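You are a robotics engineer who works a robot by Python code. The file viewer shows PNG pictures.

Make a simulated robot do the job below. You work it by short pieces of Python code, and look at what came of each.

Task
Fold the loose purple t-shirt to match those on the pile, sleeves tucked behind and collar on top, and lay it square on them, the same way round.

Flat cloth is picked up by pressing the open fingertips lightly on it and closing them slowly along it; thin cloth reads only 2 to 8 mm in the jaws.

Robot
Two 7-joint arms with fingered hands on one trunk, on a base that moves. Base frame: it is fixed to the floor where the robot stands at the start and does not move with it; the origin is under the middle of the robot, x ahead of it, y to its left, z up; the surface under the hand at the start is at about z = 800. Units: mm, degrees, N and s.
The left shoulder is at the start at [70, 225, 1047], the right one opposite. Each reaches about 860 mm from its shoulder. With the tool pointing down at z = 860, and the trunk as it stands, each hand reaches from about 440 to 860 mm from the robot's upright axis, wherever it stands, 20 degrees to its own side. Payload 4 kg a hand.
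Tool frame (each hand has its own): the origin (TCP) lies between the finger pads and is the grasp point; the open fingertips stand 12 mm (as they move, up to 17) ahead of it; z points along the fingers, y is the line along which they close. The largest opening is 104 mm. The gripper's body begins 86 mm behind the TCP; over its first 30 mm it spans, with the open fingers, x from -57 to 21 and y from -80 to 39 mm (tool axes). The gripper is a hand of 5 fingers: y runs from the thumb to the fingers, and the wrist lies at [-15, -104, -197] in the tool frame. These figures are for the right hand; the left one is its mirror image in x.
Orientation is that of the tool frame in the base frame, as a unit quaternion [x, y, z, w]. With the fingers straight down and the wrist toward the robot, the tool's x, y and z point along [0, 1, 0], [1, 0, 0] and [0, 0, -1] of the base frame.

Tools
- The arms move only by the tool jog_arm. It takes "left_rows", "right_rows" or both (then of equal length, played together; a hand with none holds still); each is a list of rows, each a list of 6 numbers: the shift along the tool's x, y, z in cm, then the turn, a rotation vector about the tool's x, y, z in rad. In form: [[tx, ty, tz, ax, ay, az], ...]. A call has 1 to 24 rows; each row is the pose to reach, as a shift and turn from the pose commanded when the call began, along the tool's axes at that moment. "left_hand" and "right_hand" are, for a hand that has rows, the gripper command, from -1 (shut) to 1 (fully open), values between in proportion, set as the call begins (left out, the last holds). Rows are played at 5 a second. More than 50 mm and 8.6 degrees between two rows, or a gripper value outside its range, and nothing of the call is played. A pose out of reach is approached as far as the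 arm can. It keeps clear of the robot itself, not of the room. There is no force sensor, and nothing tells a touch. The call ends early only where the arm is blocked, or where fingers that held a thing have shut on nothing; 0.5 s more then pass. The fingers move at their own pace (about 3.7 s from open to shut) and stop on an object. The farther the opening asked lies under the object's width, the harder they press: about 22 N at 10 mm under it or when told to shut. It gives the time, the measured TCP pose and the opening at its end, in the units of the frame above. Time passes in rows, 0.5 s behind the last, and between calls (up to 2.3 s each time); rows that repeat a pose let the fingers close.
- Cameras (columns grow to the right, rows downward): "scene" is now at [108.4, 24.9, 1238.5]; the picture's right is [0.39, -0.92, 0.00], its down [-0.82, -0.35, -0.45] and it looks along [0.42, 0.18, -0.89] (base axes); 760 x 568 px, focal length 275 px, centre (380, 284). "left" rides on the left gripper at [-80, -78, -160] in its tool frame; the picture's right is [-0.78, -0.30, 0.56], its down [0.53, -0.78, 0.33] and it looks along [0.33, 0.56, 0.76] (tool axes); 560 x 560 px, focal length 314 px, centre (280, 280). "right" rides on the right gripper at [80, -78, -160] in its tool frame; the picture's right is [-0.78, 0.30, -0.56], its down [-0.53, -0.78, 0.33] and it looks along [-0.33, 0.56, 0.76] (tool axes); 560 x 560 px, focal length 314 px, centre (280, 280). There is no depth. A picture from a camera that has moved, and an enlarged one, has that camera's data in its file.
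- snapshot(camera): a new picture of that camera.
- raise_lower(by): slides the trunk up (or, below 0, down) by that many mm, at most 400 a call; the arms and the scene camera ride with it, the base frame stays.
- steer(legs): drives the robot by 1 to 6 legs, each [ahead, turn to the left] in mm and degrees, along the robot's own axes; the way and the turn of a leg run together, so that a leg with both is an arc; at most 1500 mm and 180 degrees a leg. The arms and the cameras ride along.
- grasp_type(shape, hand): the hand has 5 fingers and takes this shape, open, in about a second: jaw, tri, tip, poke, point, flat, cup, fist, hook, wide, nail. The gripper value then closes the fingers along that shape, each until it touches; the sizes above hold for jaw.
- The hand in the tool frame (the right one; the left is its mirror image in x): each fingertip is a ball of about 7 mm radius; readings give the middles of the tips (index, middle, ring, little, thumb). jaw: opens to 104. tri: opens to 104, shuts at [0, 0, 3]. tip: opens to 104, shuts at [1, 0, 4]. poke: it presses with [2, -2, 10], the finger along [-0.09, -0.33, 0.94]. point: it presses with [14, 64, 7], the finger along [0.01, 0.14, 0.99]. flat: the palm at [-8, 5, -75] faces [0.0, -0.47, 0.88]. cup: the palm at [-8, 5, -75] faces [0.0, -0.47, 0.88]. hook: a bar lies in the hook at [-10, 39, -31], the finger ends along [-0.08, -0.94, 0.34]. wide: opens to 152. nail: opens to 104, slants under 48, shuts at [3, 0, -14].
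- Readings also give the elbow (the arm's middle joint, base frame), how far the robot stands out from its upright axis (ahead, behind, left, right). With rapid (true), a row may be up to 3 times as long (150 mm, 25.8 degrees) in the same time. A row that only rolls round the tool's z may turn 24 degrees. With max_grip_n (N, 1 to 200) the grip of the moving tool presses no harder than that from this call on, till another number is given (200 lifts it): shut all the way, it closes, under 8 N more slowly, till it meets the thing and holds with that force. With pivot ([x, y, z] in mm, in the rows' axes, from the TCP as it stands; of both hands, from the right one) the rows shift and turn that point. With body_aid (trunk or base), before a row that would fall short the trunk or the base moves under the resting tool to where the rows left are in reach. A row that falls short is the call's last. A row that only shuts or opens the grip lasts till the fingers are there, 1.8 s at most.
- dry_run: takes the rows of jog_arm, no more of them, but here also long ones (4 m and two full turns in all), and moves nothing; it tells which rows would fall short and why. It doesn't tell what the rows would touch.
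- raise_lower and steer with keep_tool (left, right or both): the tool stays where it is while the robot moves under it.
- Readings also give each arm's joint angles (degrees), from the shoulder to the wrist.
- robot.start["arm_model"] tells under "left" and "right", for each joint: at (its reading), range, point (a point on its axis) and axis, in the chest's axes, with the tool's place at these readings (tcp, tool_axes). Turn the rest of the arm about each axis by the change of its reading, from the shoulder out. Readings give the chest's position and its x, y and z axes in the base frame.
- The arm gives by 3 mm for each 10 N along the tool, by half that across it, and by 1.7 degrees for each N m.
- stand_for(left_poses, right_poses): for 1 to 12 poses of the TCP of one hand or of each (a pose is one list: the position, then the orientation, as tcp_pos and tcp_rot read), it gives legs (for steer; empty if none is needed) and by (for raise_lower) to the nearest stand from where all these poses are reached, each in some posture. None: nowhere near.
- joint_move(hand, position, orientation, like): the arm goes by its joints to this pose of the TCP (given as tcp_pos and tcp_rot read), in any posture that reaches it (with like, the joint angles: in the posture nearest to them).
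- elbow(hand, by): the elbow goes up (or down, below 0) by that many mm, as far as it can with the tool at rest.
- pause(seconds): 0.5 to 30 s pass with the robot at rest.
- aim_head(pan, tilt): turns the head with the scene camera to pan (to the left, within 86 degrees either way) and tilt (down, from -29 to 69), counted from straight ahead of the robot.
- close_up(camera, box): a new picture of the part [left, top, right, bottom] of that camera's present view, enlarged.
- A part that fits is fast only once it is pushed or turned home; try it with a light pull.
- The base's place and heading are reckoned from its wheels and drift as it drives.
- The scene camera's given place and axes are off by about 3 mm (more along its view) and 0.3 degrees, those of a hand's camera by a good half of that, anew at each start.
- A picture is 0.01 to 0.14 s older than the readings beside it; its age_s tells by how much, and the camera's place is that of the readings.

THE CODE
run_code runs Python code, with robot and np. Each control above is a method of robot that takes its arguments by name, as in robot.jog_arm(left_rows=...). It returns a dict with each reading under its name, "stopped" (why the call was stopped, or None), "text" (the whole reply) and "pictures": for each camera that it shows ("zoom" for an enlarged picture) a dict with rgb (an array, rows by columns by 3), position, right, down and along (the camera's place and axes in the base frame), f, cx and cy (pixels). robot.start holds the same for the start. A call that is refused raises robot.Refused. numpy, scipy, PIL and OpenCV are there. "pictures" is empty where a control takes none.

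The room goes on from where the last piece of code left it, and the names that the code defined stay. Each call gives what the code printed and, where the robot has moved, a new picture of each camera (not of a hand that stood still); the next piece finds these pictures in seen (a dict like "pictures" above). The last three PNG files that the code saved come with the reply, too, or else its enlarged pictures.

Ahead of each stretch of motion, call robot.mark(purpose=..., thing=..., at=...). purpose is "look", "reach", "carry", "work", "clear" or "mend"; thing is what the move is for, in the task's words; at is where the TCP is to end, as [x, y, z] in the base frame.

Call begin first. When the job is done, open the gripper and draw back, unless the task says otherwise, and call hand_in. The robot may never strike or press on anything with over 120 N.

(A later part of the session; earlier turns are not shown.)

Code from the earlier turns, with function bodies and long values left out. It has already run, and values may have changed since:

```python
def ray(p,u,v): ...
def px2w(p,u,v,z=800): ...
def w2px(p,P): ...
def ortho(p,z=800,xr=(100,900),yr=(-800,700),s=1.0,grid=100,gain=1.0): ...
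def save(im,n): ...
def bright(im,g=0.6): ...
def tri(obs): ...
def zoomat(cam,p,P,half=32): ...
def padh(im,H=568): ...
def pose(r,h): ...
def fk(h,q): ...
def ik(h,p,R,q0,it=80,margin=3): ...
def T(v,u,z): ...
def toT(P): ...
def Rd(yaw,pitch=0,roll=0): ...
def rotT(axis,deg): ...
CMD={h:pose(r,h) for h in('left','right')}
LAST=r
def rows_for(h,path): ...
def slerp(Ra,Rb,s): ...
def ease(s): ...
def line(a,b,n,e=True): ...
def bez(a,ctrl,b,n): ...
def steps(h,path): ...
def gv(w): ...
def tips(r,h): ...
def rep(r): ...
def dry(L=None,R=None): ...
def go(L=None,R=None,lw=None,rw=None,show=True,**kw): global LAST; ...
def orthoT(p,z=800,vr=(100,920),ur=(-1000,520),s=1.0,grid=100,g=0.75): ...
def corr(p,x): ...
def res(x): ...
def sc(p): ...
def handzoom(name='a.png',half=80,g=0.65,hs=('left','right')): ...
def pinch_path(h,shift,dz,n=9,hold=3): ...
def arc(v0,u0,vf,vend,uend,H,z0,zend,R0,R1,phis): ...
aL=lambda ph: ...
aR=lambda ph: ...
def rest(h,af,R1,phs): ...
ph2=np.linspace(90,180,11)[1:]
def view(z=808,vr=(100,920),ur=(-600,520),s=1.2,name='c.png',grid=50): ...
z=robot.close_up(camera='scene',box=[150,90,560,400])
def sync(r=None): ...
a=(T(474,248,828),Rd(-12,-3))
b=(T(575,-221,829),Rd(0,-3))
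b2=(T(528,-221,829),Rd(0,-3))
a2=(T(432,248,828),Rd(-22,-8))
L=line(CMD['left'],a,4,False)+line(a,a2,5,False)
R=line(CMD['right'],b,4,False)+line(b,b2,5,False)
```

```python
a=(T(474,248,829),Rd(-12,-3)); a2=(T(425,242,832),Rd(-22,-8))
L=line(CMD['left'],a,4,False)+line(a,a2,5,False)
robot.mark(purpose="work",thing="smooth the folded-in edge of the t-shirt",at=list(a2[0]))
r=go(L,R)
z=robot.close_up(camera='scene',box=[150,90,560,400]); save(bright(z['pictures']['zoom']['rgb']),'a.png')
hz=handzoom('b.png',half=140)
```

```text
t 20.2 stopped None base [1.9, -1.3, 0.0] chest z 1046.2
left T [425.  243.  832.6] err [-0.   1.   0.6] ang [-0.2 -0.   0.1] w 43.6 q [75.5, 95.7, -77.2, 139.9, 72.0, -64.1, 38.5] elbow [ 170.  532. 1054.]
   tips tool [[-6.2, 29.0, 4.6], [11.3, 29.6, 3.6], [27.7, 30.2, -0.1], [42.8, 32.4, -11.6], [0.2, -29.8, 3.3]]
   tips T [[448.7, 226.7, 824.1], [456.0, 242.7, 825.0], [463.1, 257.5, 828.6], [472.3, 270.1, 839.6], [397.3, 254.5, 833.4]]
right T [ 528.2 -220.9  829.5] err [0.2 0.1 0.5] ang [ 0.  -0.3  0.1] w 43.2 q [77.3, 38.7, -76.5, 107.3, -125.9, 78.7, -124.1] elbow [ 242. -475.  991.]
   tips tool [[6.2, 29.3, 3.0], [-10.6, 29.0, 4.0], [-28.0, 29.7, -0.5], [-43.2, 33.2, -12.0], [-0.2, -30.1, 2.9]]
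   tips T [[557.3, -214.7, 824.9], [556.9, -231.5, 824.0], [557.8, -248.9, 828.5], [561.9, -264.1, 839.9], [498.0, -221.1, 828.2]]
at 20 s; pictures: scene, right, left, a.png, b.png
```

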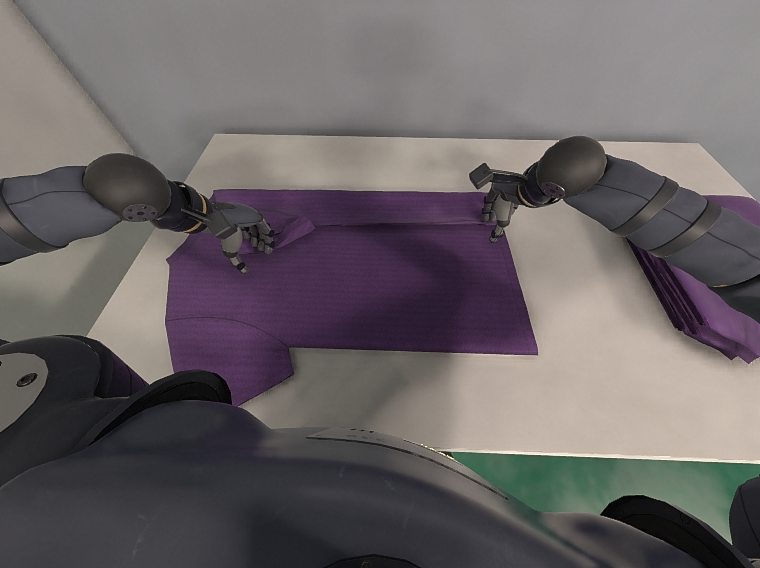

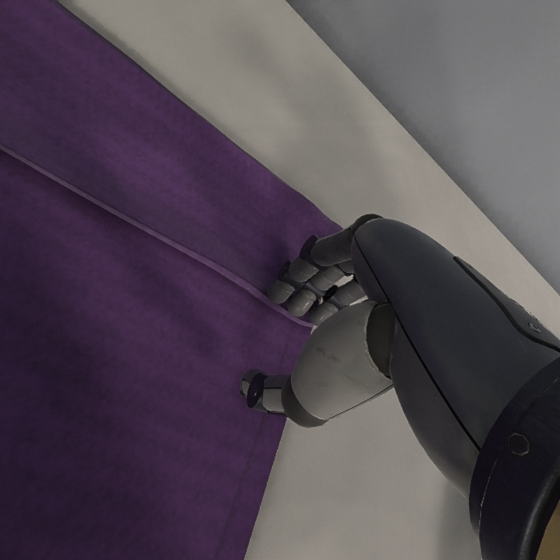

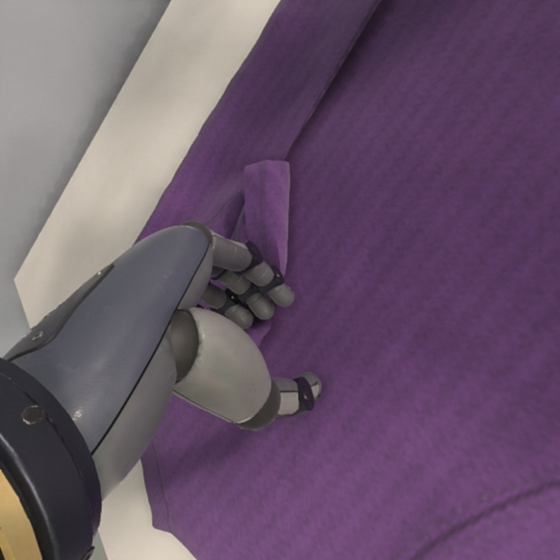

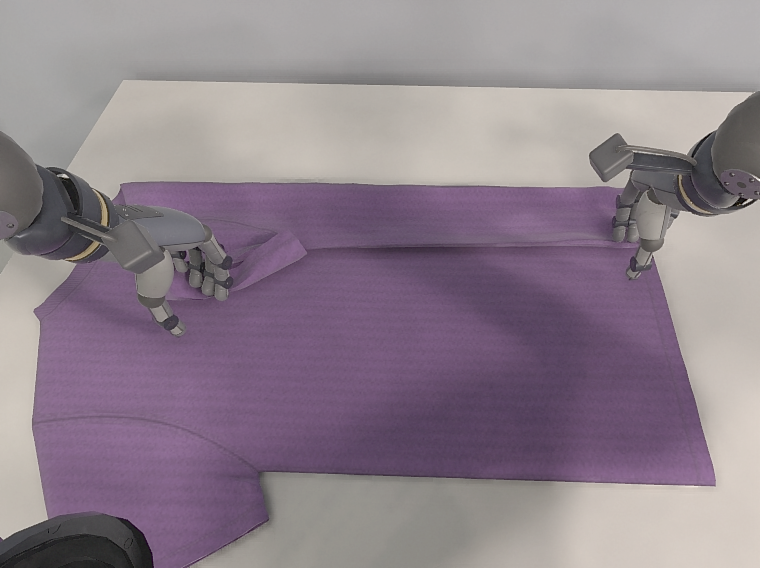

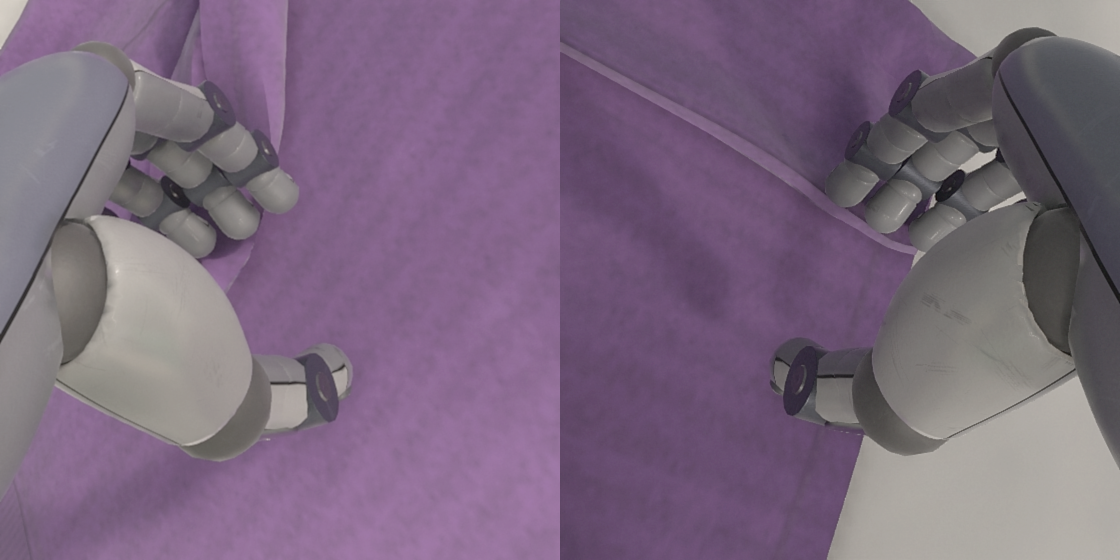

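```python
robot.mark(purpose="reach",thing="near sleeve and near hem corner of the t-shirt",at=list(T(200,245,830)))
r=robot.steer(legs=[[-70,0]]); LAST=r; sync(); rep(r)
z=robot.close_up(camera='scene',box=[150,70,560,380]); save(bright(z['pictures']['zoom']['rgb']),'a.png')
```

```text
t 21.9 stopped None base [-69.5, -0.7, 0.0] chest z 1046.2
left T [357.3 255.9 831.9] err [0. 0. 0.] ang [0. 0. 0.] w 43.6 q [75.4, 95.7, -77.2, 139.9, 71.9, -64.0, 38.5] elbow [ 103.  545. 1054.]
   tips tool [[-6.2, 29.0, 4.6], [11.3, 29.6, 3.6], [27.7, 30.2, -0.1], [42.8, 32.4, -11.6], [0.2, -29.8, 3.3]]
   tips T [[381.0, 239.5, 823.4], [388.3, 255.4, 824.3], [395.5, 270.2, 827.9], [404.7, 282.8, 838.9], [329.6, 267.4, 832.7]]
right T [ 459.4 -208.1  829. ] err [0. 0. 0.] ang [0. 0. 0.] w 43.2 q [77.3, 38.7, -76.5, 107.2, -125.9, 78.7, -124.2] elbow [ 173. -462.  991.]
   tips tool [[6.2, 29.3, 3.0], [-10.6, 29.0, 4.0], [-28.0, 29.7, -0.5], [-43.2, 33.2, -12.0], [-0.2, -30.1, 2.9]]
   tips T [[488.6, -202.1, 824.4], [488.1, -218.9, 823.5], [489.0, -236.2, 828.0], [493.1, -251.4, 839.4], [429.2, -208.2, 827.7]]
at 22 s; pictures: scene, right, left, a.png
```

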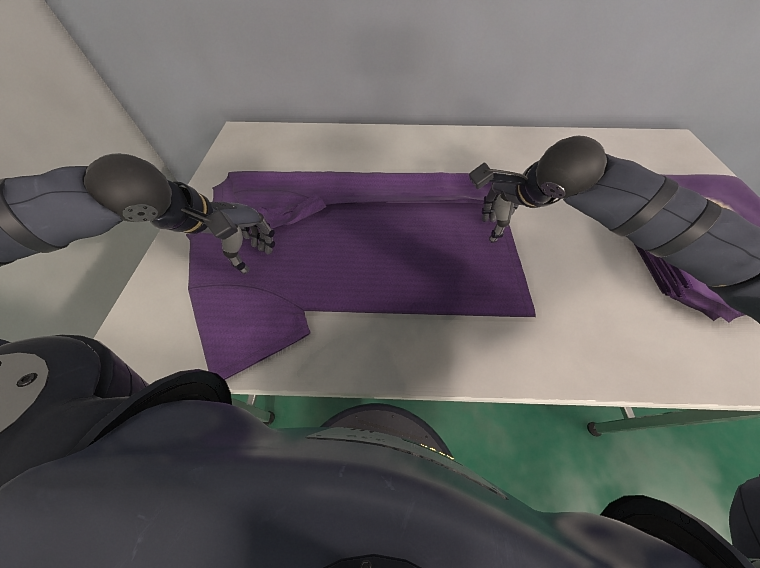

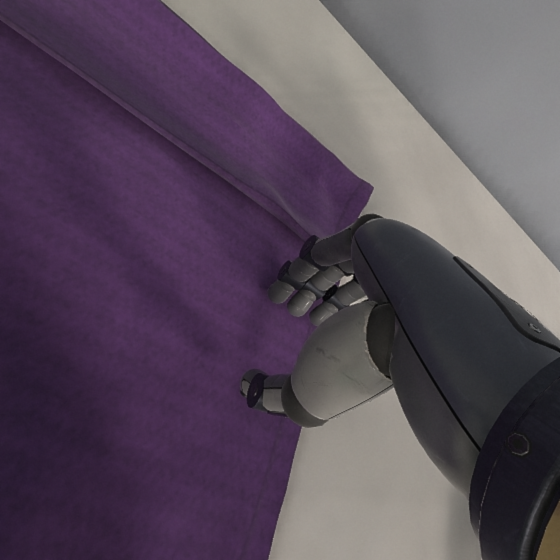

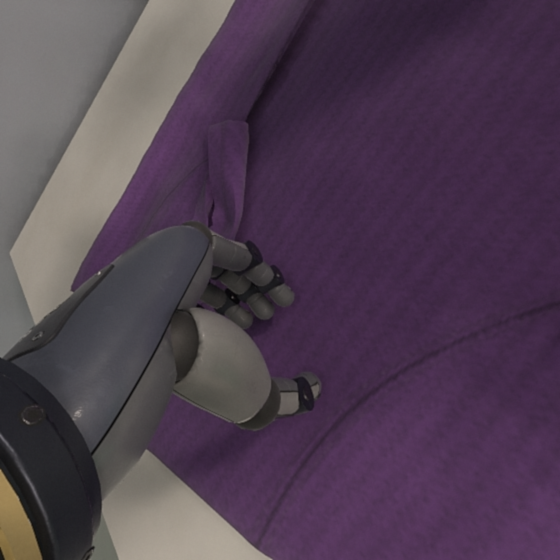

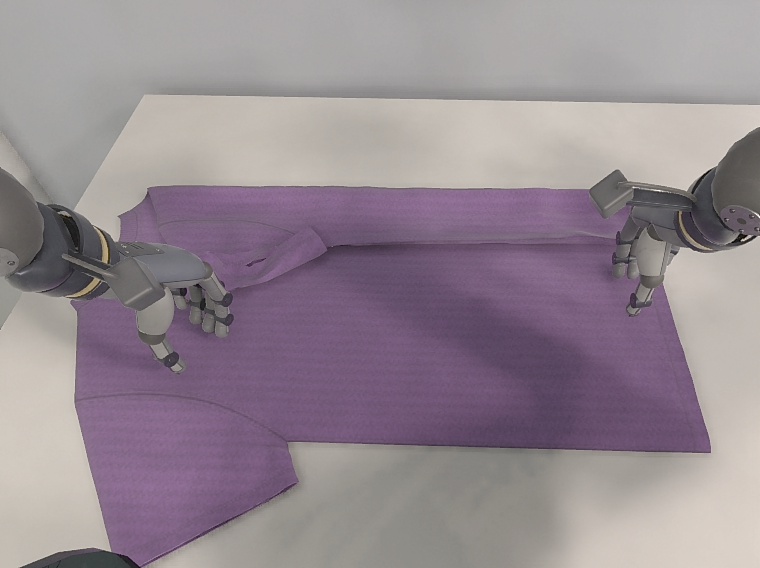

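```python
r=robot.steer(legs=[[-200,0]]); LAST=r; sync(); rep(r)
p=view(z=805,vr=(50,920))
z=robot.close_up(camera='scene',box=[190,90,540,350]); save(bright(z['pictures']['zoom']['rgb']),'a.png')
```

```text
t 23.6 stopped None base [-267.6, -1.2, 0.0] chest z 1046.2
left T [165.8 295.7 831.3] err [0. 0. 0.] ang [0. 0. 0.] w 43.6 q [75.4, 95.7, -77.2, 139.9, 71.9, -64.0, 38.5] elbow [ -89.  587. 1054.]
   tips tool [[-6.2, 29.0, 4.6], [11.3, 29.6, 3.6], [27.7, 30.2, -0.1], [42.8, 32.4, -11.6], [0.2, -29.8, 3.3]]
   tips T [[189.4, 279.3, 822.8], [196.7, 295.2, 823.6], [204.0, 309.9, 827.2], [213.3, 322.5, 838.2], [138.2, 307.3, 832.1]]
right T [ 267.3 -168.6  828.2] err [0. 0. 0.] ang [0. 0. 0.] w 43.2 q [77.3, 38.7, -76.5, 107.2, -125.9, 78.7, -124.2] elbow [ -21. -421.  991.]
   tips tool [[6.2, 29.3, 3.0], [-10.6, 29.0, 4.0], [-28.0, 29.7, -0.5], [-43.2, 33.2, -12.0], [-0.2, -30.1, 2.9]]
   tips T [[296.4, -162.5, 823.5], [296.0, -179.3, 822.6], [296.8, -196.7, 827.2], [300.9, -211.9, 838.5], [237.1, -168.6, 827.0]]
at 24 s; pictures: scene, right, left, c.png, a.png
```

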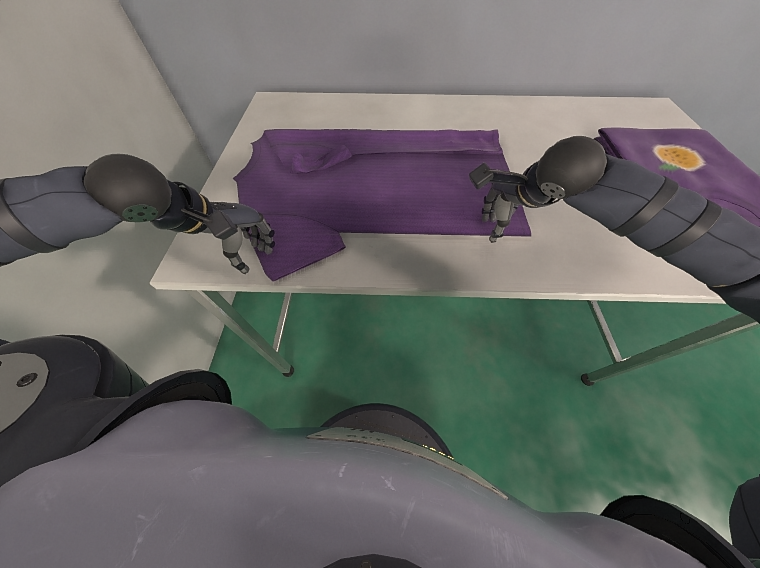

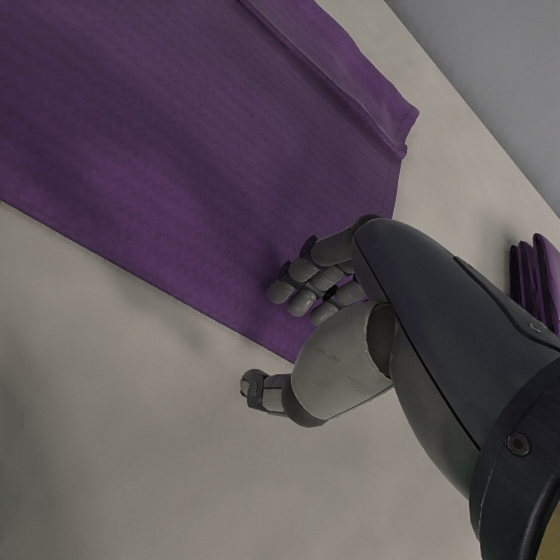

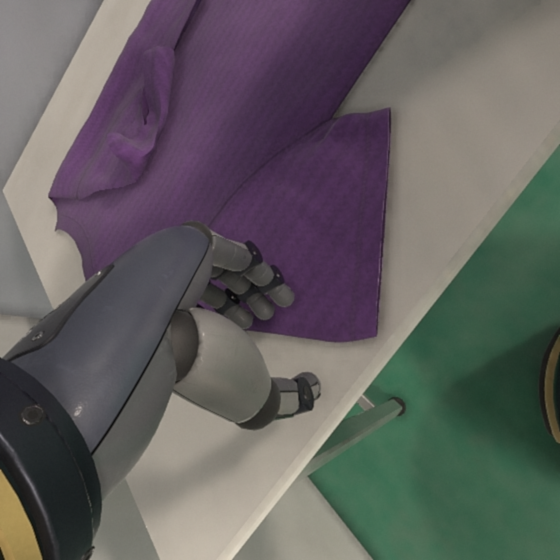

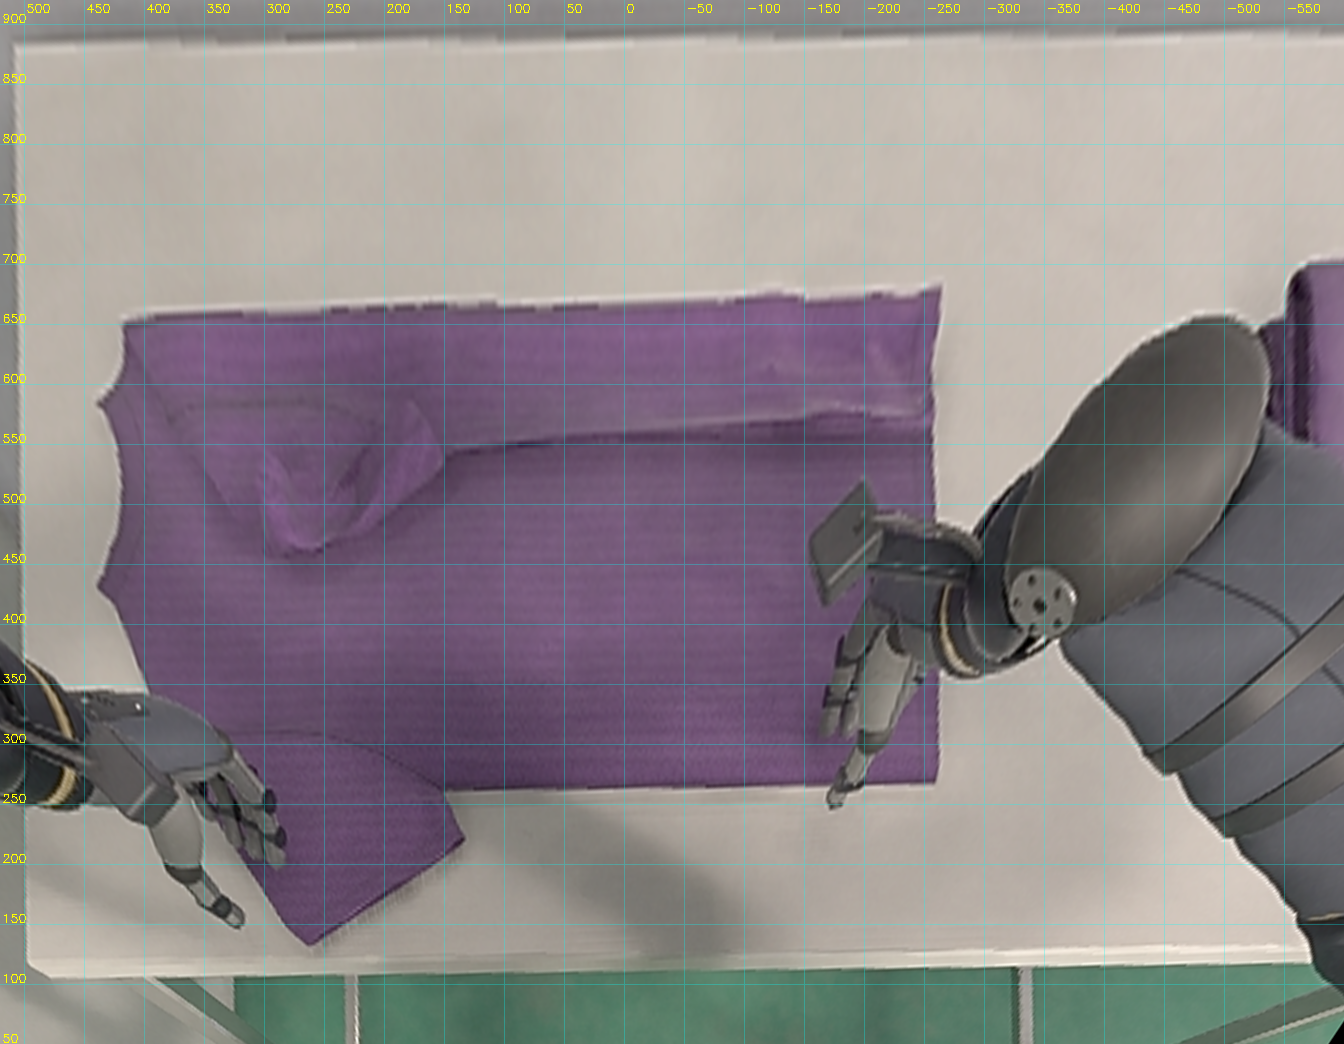

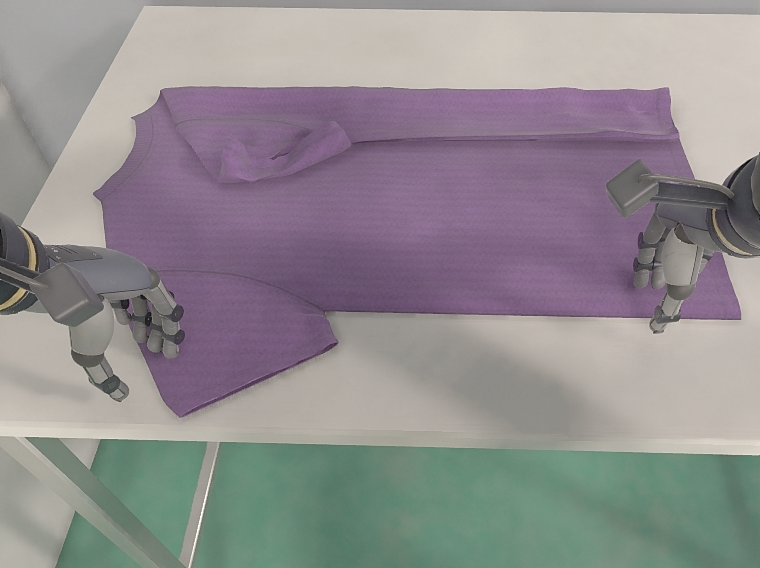

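```python
S3=dict(seen)
z1=zoomat('scene',S3['scene'],T(520,240,815),40); z2=zoomat('left',S3['left'],T(520,240,815),85)
save(np.hstack([bright(z1['rgb'],0.55),padh(bright(z2['rgb'],0.55))]),'a.png')
a=orthoT(S3['left'],805,(80,700),(50,480),1.5,50); b=orthoT(S3['right'],805,(80,700),(-330,100),1.5,50)
save(np.hstack([a,b]),'c.png')
```

```text
at 24 s; pictures: a.png, c.png
```

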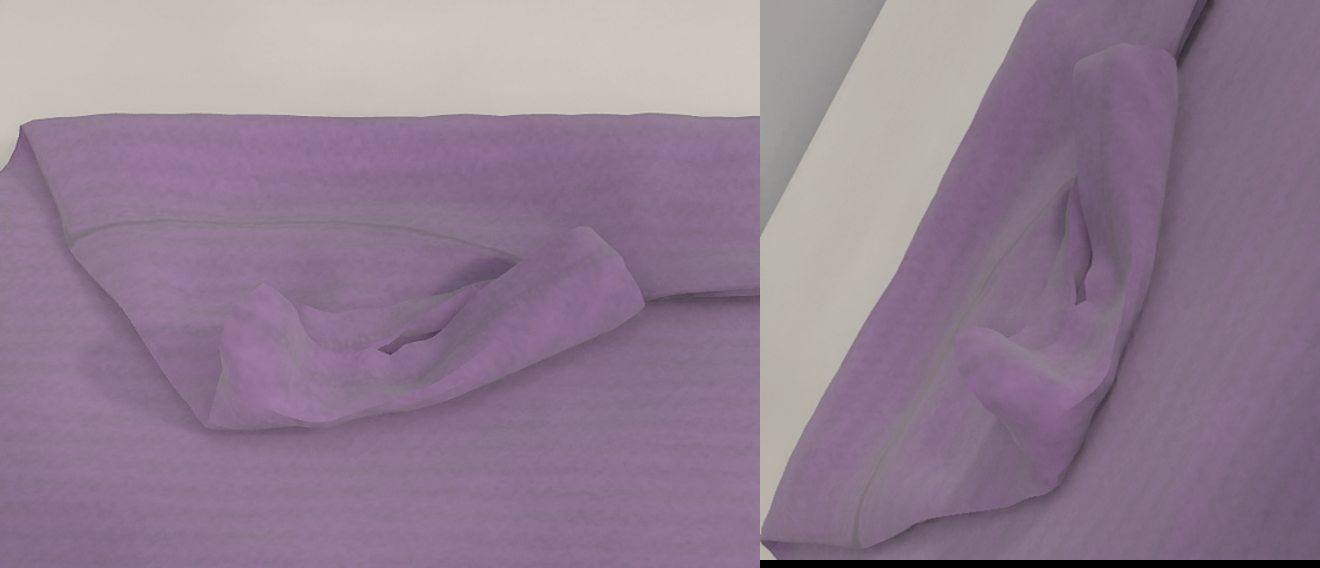

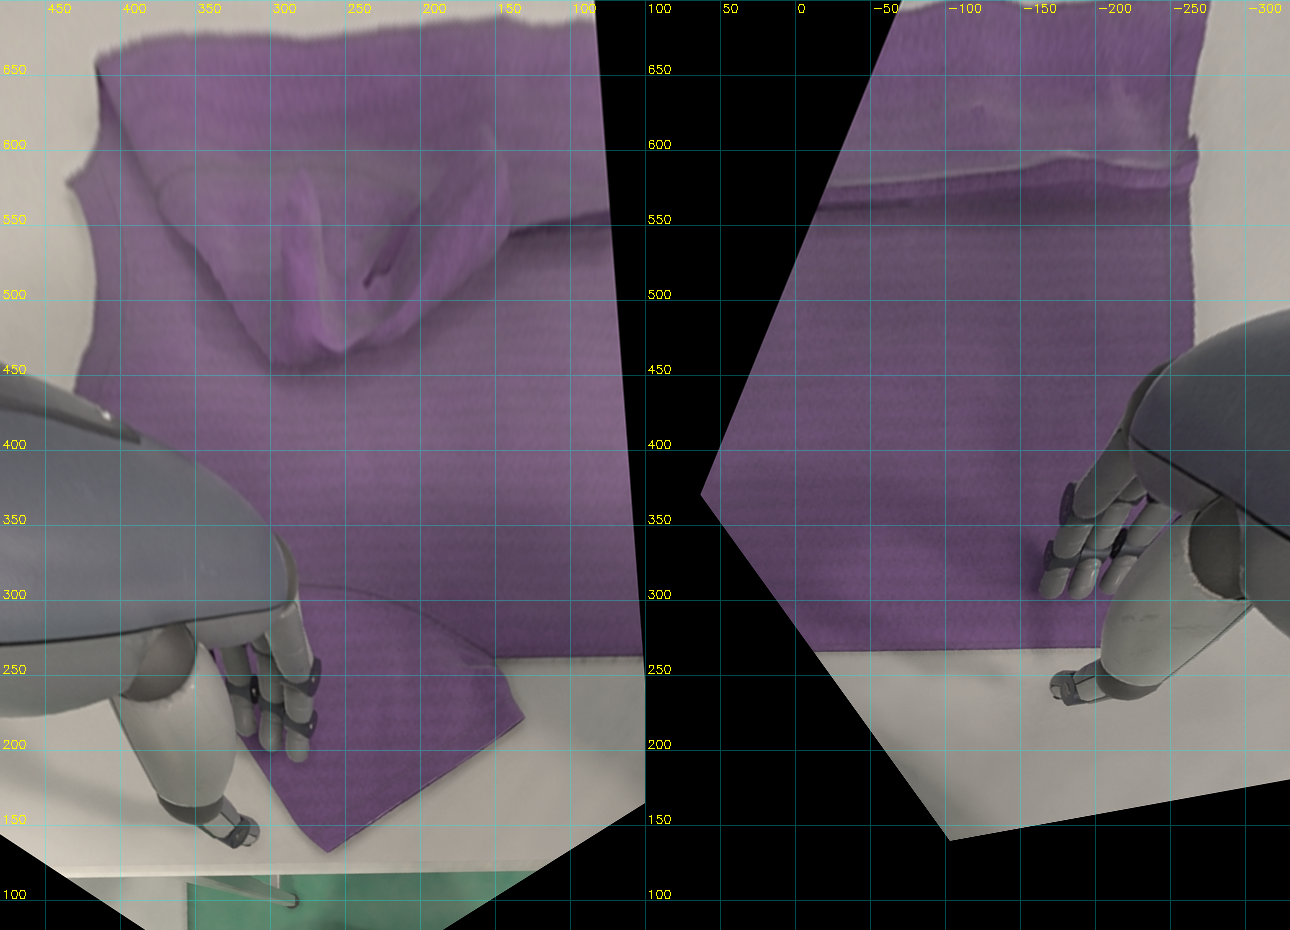

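```python
for n,a,b in[('outer corner',(264,284),(975,328)),('inner corner',(583,227),(1120,44)),('slit end',(378,351),(1076,303)),('crease L',(209,428),(1056,488)),('armpit',(645,301),(1177,65)),('shoulder',(70,243),(860,545)),('fold top',(24,124),(762,541)),('seam',(518,260),(1073,181))]:
    X,e=tri([(sc(z1),*a),(z2,b[0]-760,b[1])]); print(n,np.round(toT(X),1),e)
```

```text
outer corner [466.3 267.  851.6] [array([7.9, 9.6]), array([-12.7,  -0.2])]
inner corner [510.7 162.9 843.1] [array([10.5, 21.1]), array([-23.6,  -6.8])]
slit end [481.7 239.5 819.7] [array([1.1, 1.8]), array([-2. , -0.2])]
crease L [449.7 296.1 809.3] [array([2.1, 2.8]), array([-3.3,  0. ])]
armpit [523.6 147.8 813.3] [array([1.8, 4.1]), array([-4.3, -1.2])]
shoulder [561.2 374.3 807.9] [array([3.3, 2.6]), array([-3.5,  1. ])]
fold top [634.6 410.6 813.1] [array([1.8, 1.3]), array([-1.7,  0.7])]
seam [556.6 200.8 808.9] [array([0.2, 0.7]), array([-0.6, -0.1])]
at 24 s; pictures: none, as the robot has not moved
```

```python
Rs=Rd(-60,0,14)
print(np.round(toT(Rs[:,2]),2))
s0=(T(548,240,824),Rs); s1=(T(426,220,823),Rs)
L=bez(CMD['left'],[T(250,290,930),T(555,242,960),T(556,241,880)],s0,15)+line(s0,s1,9,False)
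gR=(T(298,-224,835),Rd(0))
R=bez(CMD['right'],[T(280,-195,845)],gR,8); R+= [gR]*16
dry(L,R)
for k in(8,9,10,11,12,13,14): print(np.round(toT(L[k][0])),np.round(toT(L[k][0]+L[k][1]@np.array([0,-59,2]))),np.round(toT(L[k][0]+L[k][1]@np.array([-6,59,3]))))
```

```text
[ 0.21  0.12 -0.97]
L steps [51.9  3.5]
R steps [9.9 0.5]
every row is in reach
[506. 249. 904.] [465. 291. 904.] [543. 203. 898.]
[528. 245. 890.] [490. 290. 890.] [563. 197. 885.]
[542. 243. 875.] [505. 289. 874.] [574. 193. 870.]
[548. 241. 860.] [514. 289. 858.] [578. 190. 855.]
[550. 240. 845.] [517. 290. 844.] [578. 188. 841.]
[549. 240. 833.] [519. 291. 831.] [576. 187. 829.]
[548. 240. 824.] [519. 291. 822.] [573. 186. 820.]
at 24 s; pictures: scene
```

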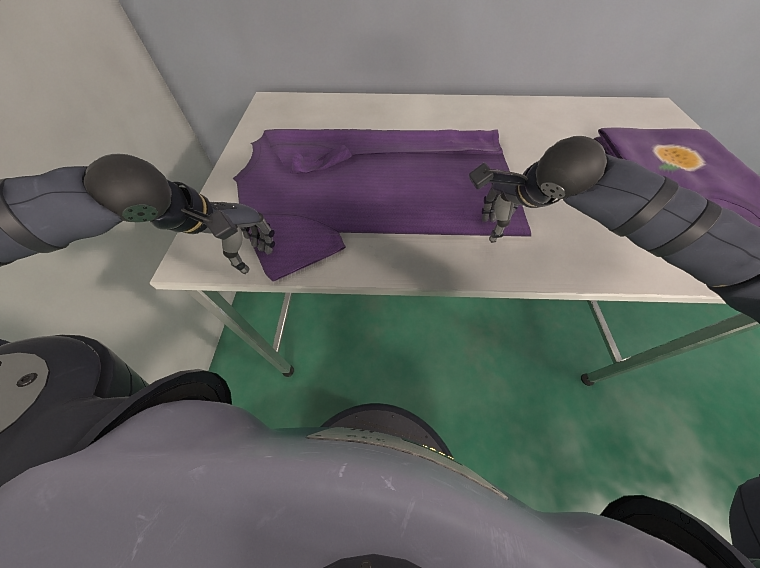

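```python
L=bez(CMD['left'],[T(250,290,930),T(555,242,960),T(556,241,880)],s0,16)+line(s0,s1,8,False)
print(steps('left',L))
robot.mark(purpose="work",thing="smooth the far sleeve's cuff flat",at=list(s1[0]))
r=go(L,R,lw=104,rw=38)
p=view(z=807,vr=(50,920))
z=robot.close_up(camera='scene',box=[230,100,400,230]); save(bright(z['pictures']['zoom']['rgb']),'a.png')
```

```text
(np.float64(48.936406391290966), np.float64(3.2476726792493045))
t 28.8 stopped None base [-267.8, -1.2, 0.0] chest z 1046.1
left T [424.2 221.2 824.3] err [-1.8  1.2  1.3] ang [ 0.   0.3 -0.4] w 98.7 q [72.7, 56.6, -69.7, 87.4, 81.1, -55.9, -24.1] elbow [ 95. 481. 994.]
   tips tool [[-6.6, 58.4, 3.2], [11.0, 59.0, 4.3], [28.4, 60.0, 0.2], [42.9, 55.2, -17.7], [-0.1, -59.1, 1.7]]
   tips T [[449.0, 168.0, 819.7], [464.2, 176.3, 822.9], [478.4, 183.5, 831.2], [484.3, 192.5, 852.1], [394.6, 272.4, 822.5]]
right T [ 296.3 -223.3  836.5] err [-1.7  0.7  1.5] ang [-0.2  0.1  0.1] w 38.3 q [77.0, 43.5, -75.0, 101.7, -124.5, 71.3, -132.7] elbow [ -42. -440.  995.]
   tips tool [[6.0, 24.5, 4.3], [-10.9, 25.8, 4.6], [-28.9, 26.5, 0.4], [-43.0, 28.9, -12.2], [-0.1, -26.4, 3.2]]
   tips T [[320.9, -217.4, 832.3], [322.1, -234.3, 832.0], [322.8, -252.3, 836.1], [325.1, -266.4, 848.7], [269.9, -223.4, 833.2]]
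at 29 s; pictures: scene, right, left, c.png, a.png
```

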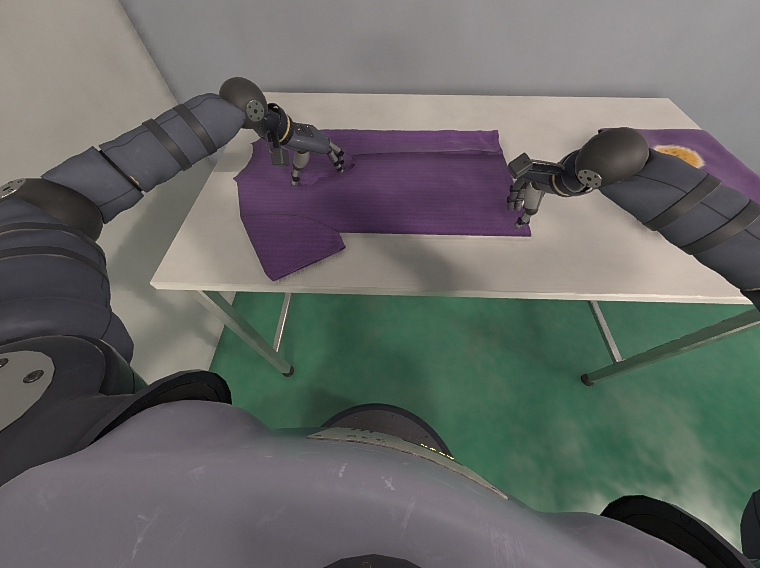

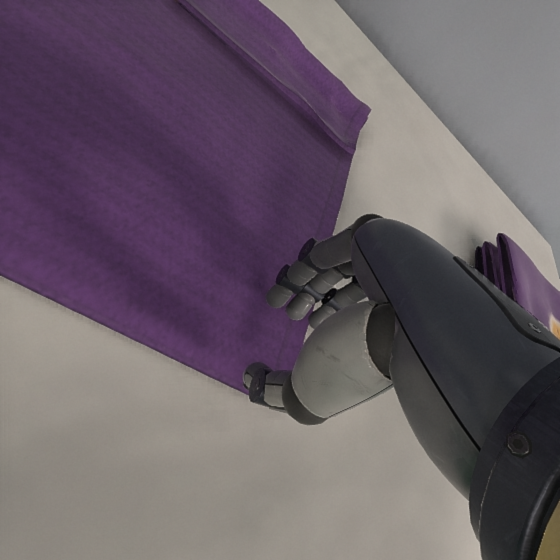

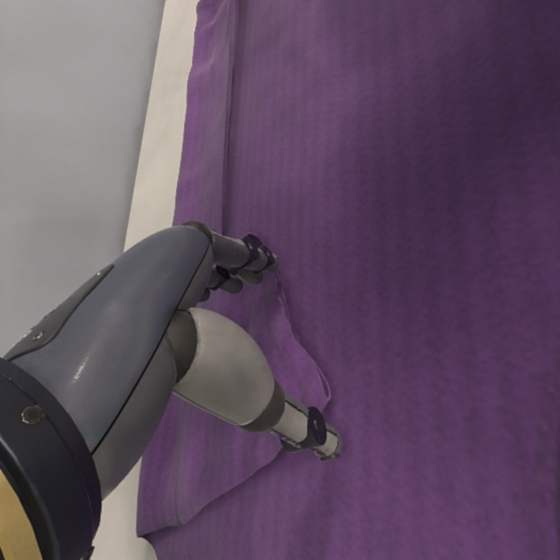

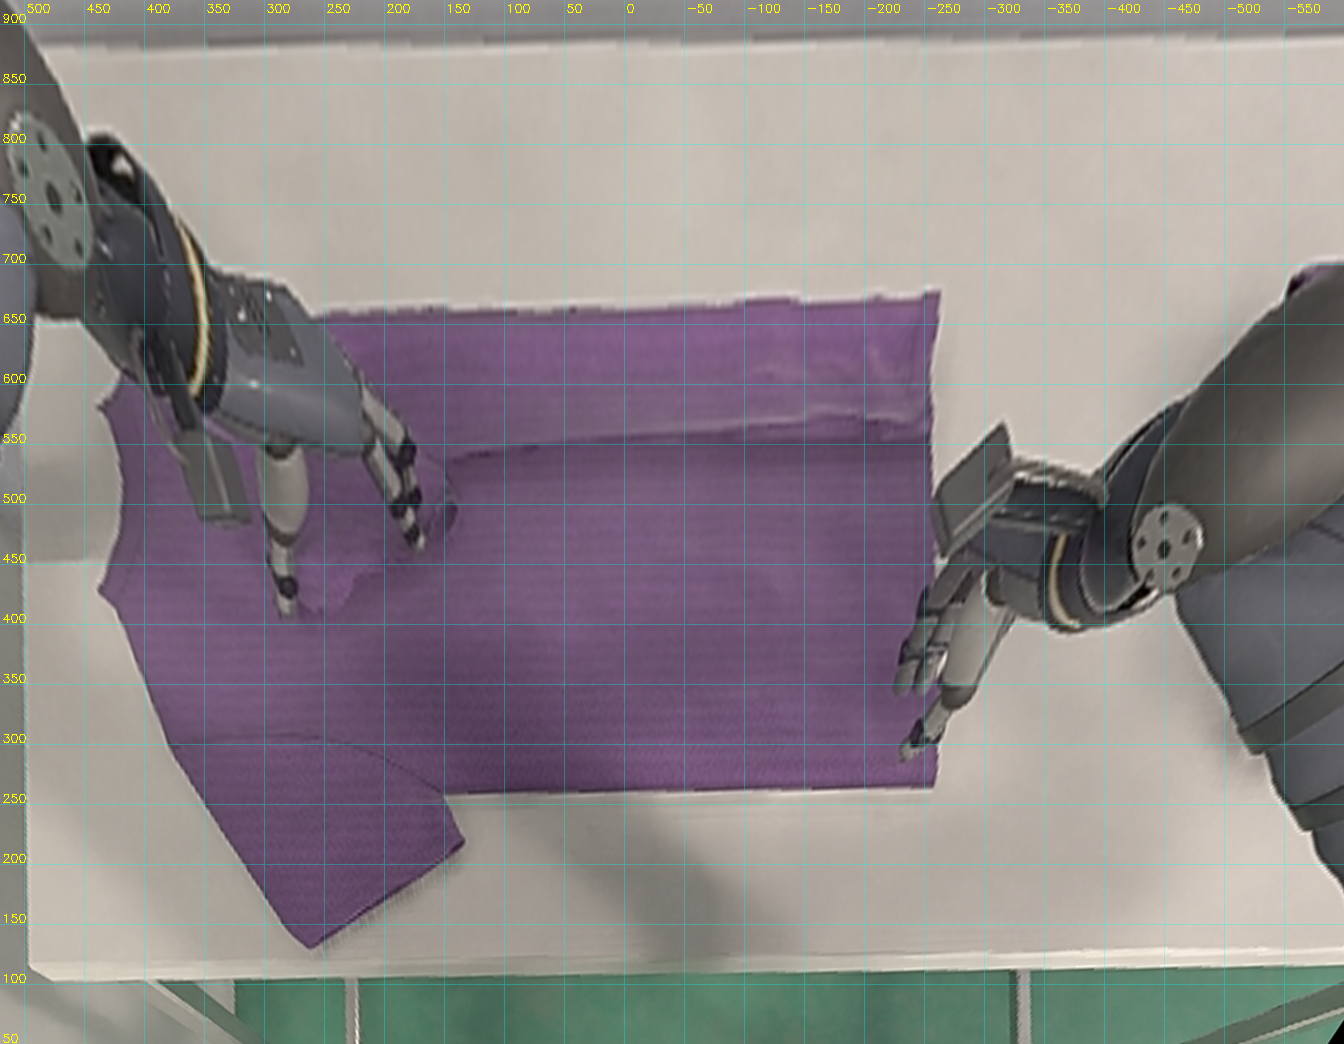

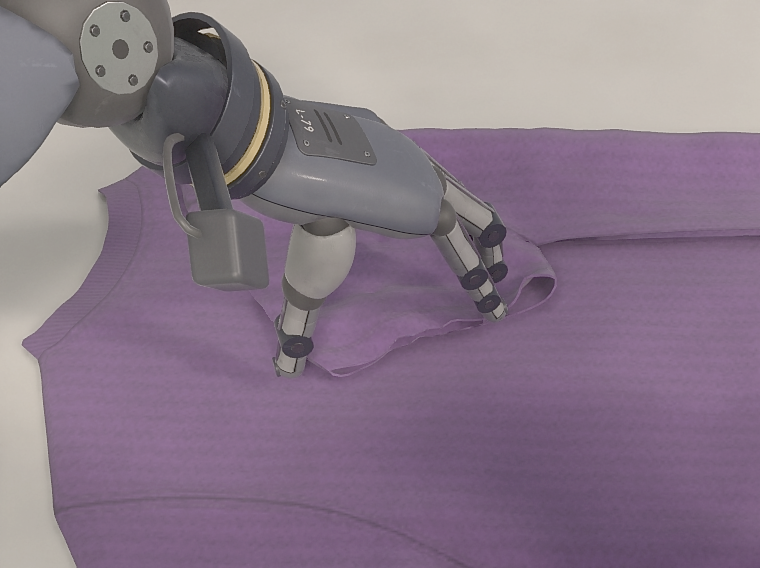

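```python
gL=(T(176,251,838),Rd(34))
L=bez(CMD['left'],[T(380,215,880),T(200,250,880)],gL,14)
e1=(T(176,251,811),Rd(34)); e2=(T(192,262,811),Rd(34)); e3=(T(365,262,960),Rd(10,-3)); e4=(T(535,262,826),Rd(-15,-6))
dry(L+[e1,e2,e3,e4])
```

```text
L steps [228.3  25.2]
left hand would fall short: row 12, 13, 14 (row 12: joint 4 at its end (1 is at the shoulder); short by 6.0 mm and 2.0 degrees; another posture of the arm reaches the last pose; with body_aid the robot looks for a place from which the rows are in reach)
at 29 s; pictures: scene
```

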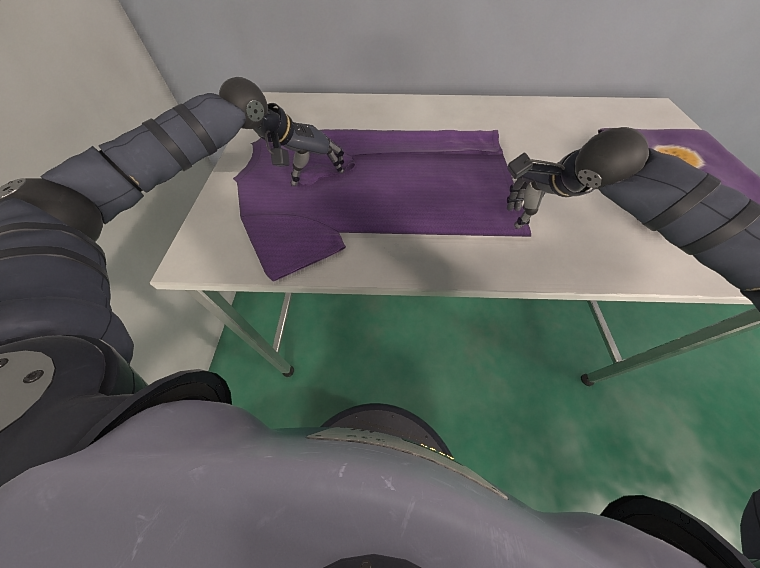

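```python
gL=(T(178,252,832),Rd(34,-5))
L=bez(CMD['left'],[T(385,215,875),T(215,255,875)],gL,14)
dry(L+[e1])
robot.mark(purpose="reach",thing="near sleeve and near hem corner of the t-shirt",at=list(e1[0]))
r=go(L,None,lw=38)
Sn={h:robot.snapshot(camera=h)['pictures'][h] for h in('left','right')}
a=orthoT(Sn['left'],804,(80,400),(80,400),2,50); b=orthoT(Sn['right'],804,(150,470),(-330,0),2,50)
save(np.hstack([a,b]),'c.png')
```

```text
L steps [28.2  8.5]
every row is in reach
t 32.0 stopped None base [-267.8, -1.2, 0.0] chest z 1046.6
left T [176.1 252.4 832.2] err [-1.9  0.4  0.2] ang [-0.  -0.3 -0.1] w 37.3 q [69.4, 67.1, -69.8, 142.3, 56.2, -111.1, 112.4] elbow [  50.  522. 1002.]
   tips tool [[-5.5, 25.6, 3.8], [11.6, 25.8, 4.4], [27.3, 26.4, 0.8], [43.7, 28.4, -11.3], [0.5, -27.0, 3.5]]
   tips T [[200.0, 262.0, 826.2], [190.5, 276.2, 825.5], [182.5, 289.7, 829.0], [175.7, 305.1, 840.8], [153.3, 237.6, 831.0]]
right T [ 296.6 -223.4  836.1] err [-1.4  0.6  1.1] ang [-0.1  0.2  0.1] w 38.3 q [77.0, 43.5, -75.0, 101.7, -124.6, 71.2, -132.7] elbow [ -42. -440.  995.]
   tips tool [[6.0, 24.5, 4.3], [-10.9, 25.8, 4.6], [-28.9, 26.5, 0.4], [-43.0, 28.9, -12.2], [-0.1, -26.4, 3.2]]
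   tips T [[321.1, -217.4, 831.9], [322.4, -234.3, 831.5], [323.1, -252.4, 835.6], [325.4, -266.5, 848.2], [270.2, -223.4, 832.9]]
at 32 s; pictures: scene, left, c.png
```

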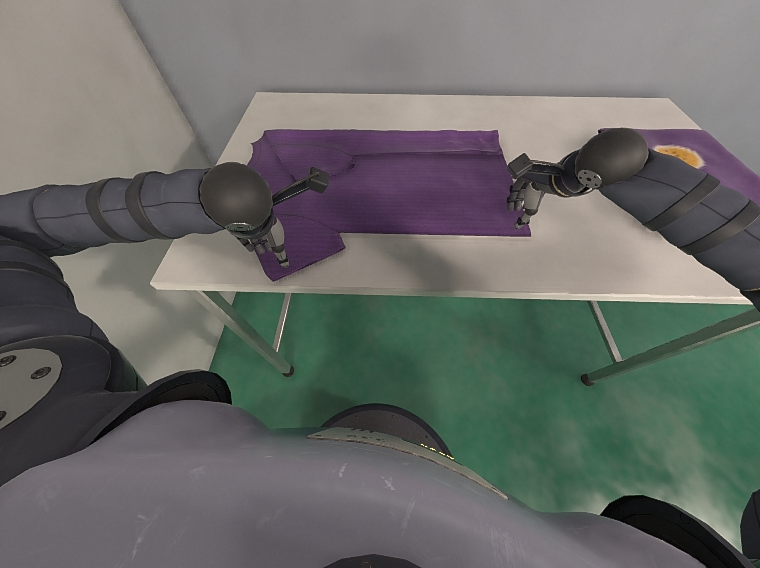

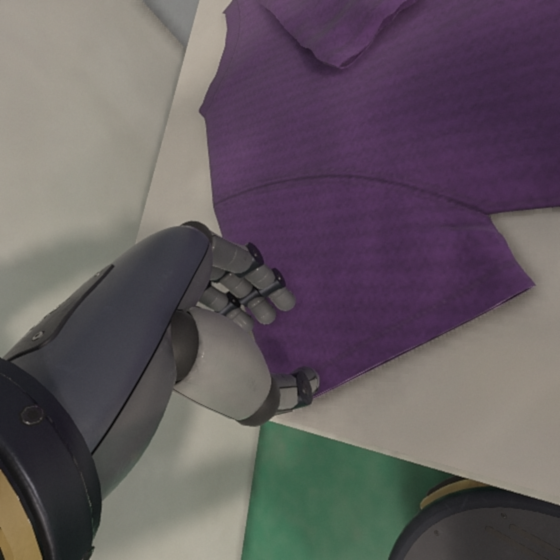

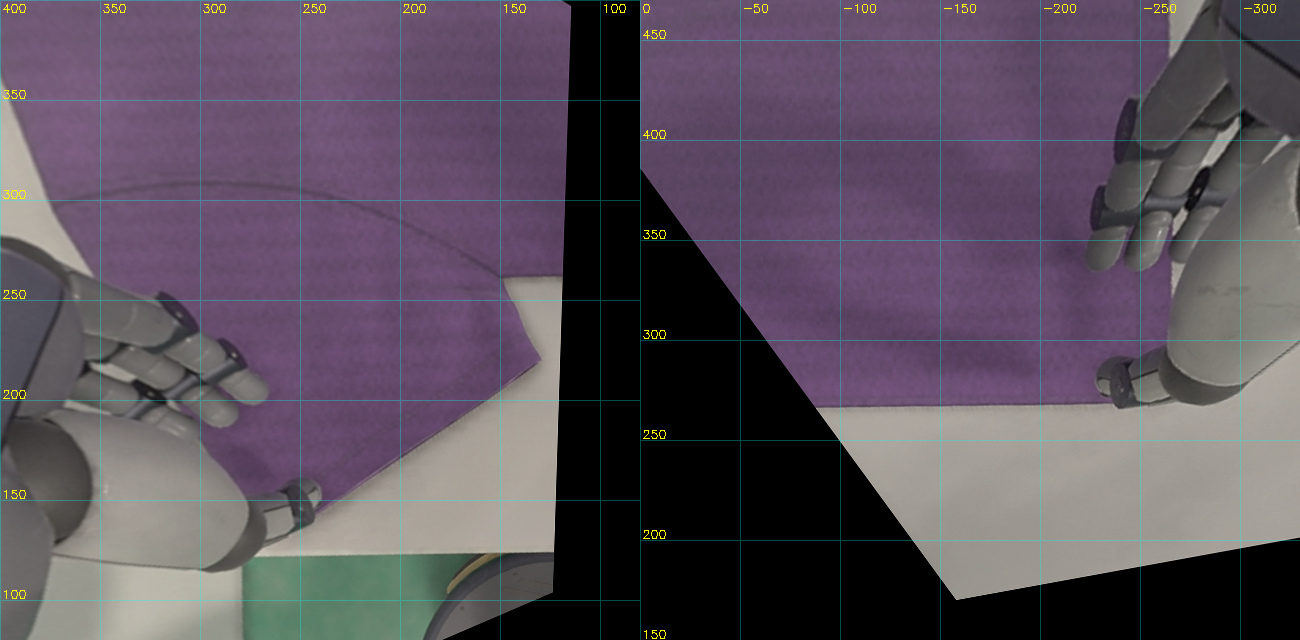

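```python
sync()
eL=(T(176,252,811),Rd(34,0.5)); eR=(T(300.5,-224,811),Rd(0,1))
L=line(CMD['left'],eL,4); R=line(CMD['right'],eR,4); dry(L,R)
r=go(L,R)
robot.mark(purpose="work",thing="pinch the near side of the loose t-shirt",at=list(T(190,262,811)))
r=go(pinch_path('left',16,-0.3,7,3),pinch_path('right',16,-0.3,7,3),lw=0,rw=0)
hz=handzoom()
```

```text
L steps [6.3 1.6]
R steps [7.5 0.3]
every row is in reach
t 33.3 stopped None base [-267.8, -1.2, 0.0] chest z 1046.8
left T [176.4 251.6 813.1] err [ 0.4 -0.4  2.1] ang [ 0.2  0.2 -0.2] w 37.6 q [66.5, 64.5, -74.3, 143.7, 46.3, -113.6, 115.0] elbow [ 59. 513. 988.]
   tips tool [[-5.5, 25.6, 3.8], [11.6, 25.8, 4.4], [27.3, 26.4, 0.8], [43.7, 28.4, -11.3], [0.4, -25.5, 2.7]]
   tips T [[200.7, 261.5, 809.4], [191.3, 275.8, 808.9], [182.9, 289.1, 812.5], [175.3, 303.7, 824.7], [155.1, 237.7, 810.3]]
right T [ 300.4 -224.5  813. ] err [-0.1 -0.5  2. ] ang [-0.3 -0.3 -0.3] w 38.6 q [74.6, 43.5, -76.2, 101.1, -128.0, 68.0, -132.3] elbow [ -44. -439.  984.]
   tips tool [[6.3, 25.7, 3.5], [-10.9, 25.8, 4.6], [-28.9, 26.5, 0.4], [-43.0, 28.9, -12.2], [-0.1, -26.4, 3.2]]
   tips T [[326.1, -218.0, 810.0], [326.3, -235.2, 809.0], [327.1, -253.2, 813.3], [329.3, -267.2, 826.1], [274.1, -224.7, 809.2]]
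t 35.8 stopped None base [-267.8, -1.2, 0.0] chest z 1046.6
left T [188.9 261.  813.8] err [-0.4  0.1  3. ] ang [-0.2  0.3 -0.2] w 0.0 q [66.6, 66.3, -73.8, 141.8, 45.6, -111.3, 112.1] elbow [ 52. 519. 992.]
   tips tool [[-7.9, 3.7, 5.3], [9.2, 3.0, 4.2], [28.1, -0.3, -0.2], [41.8, 1.2, -12.1], [0.4, -9.0, 4.9]]
   tips T [[196.5, 256.6, 808.5], [186.3, 270.3, 809.7], [172.9, 284.1, 814.1], [166.3, 296.1, 826.1], [181.3, 256.3, 808.8]]
right T [ 316.2 -223.8  813.9] err [-0.3  0.2  2.9] ang [-0.3 -0.3 -0.3] w 0.0 q [75.1, 41.3, -76.2, 97.2, -127.3, 67.2, -134.1] elbow [ -34. -431.  984.]
   tips tool [[6.7, 5.1, 4.7], [-10.5, 6.0, 3.9], [-28.0, 0.0, -0.1], [-42.1, 1.1, -12.2], [-1.3, -8.5, 3.3]]
   tips T [[321.3, -217.1, 809.3], [322.3, -234.3, 810.2], [316.3, -251.8, 814.1], [317.2, -265.8, 826.3], [307.7, -225.1, 810.4]]
at 37 s; pictures: scene, right, left, a.png
```

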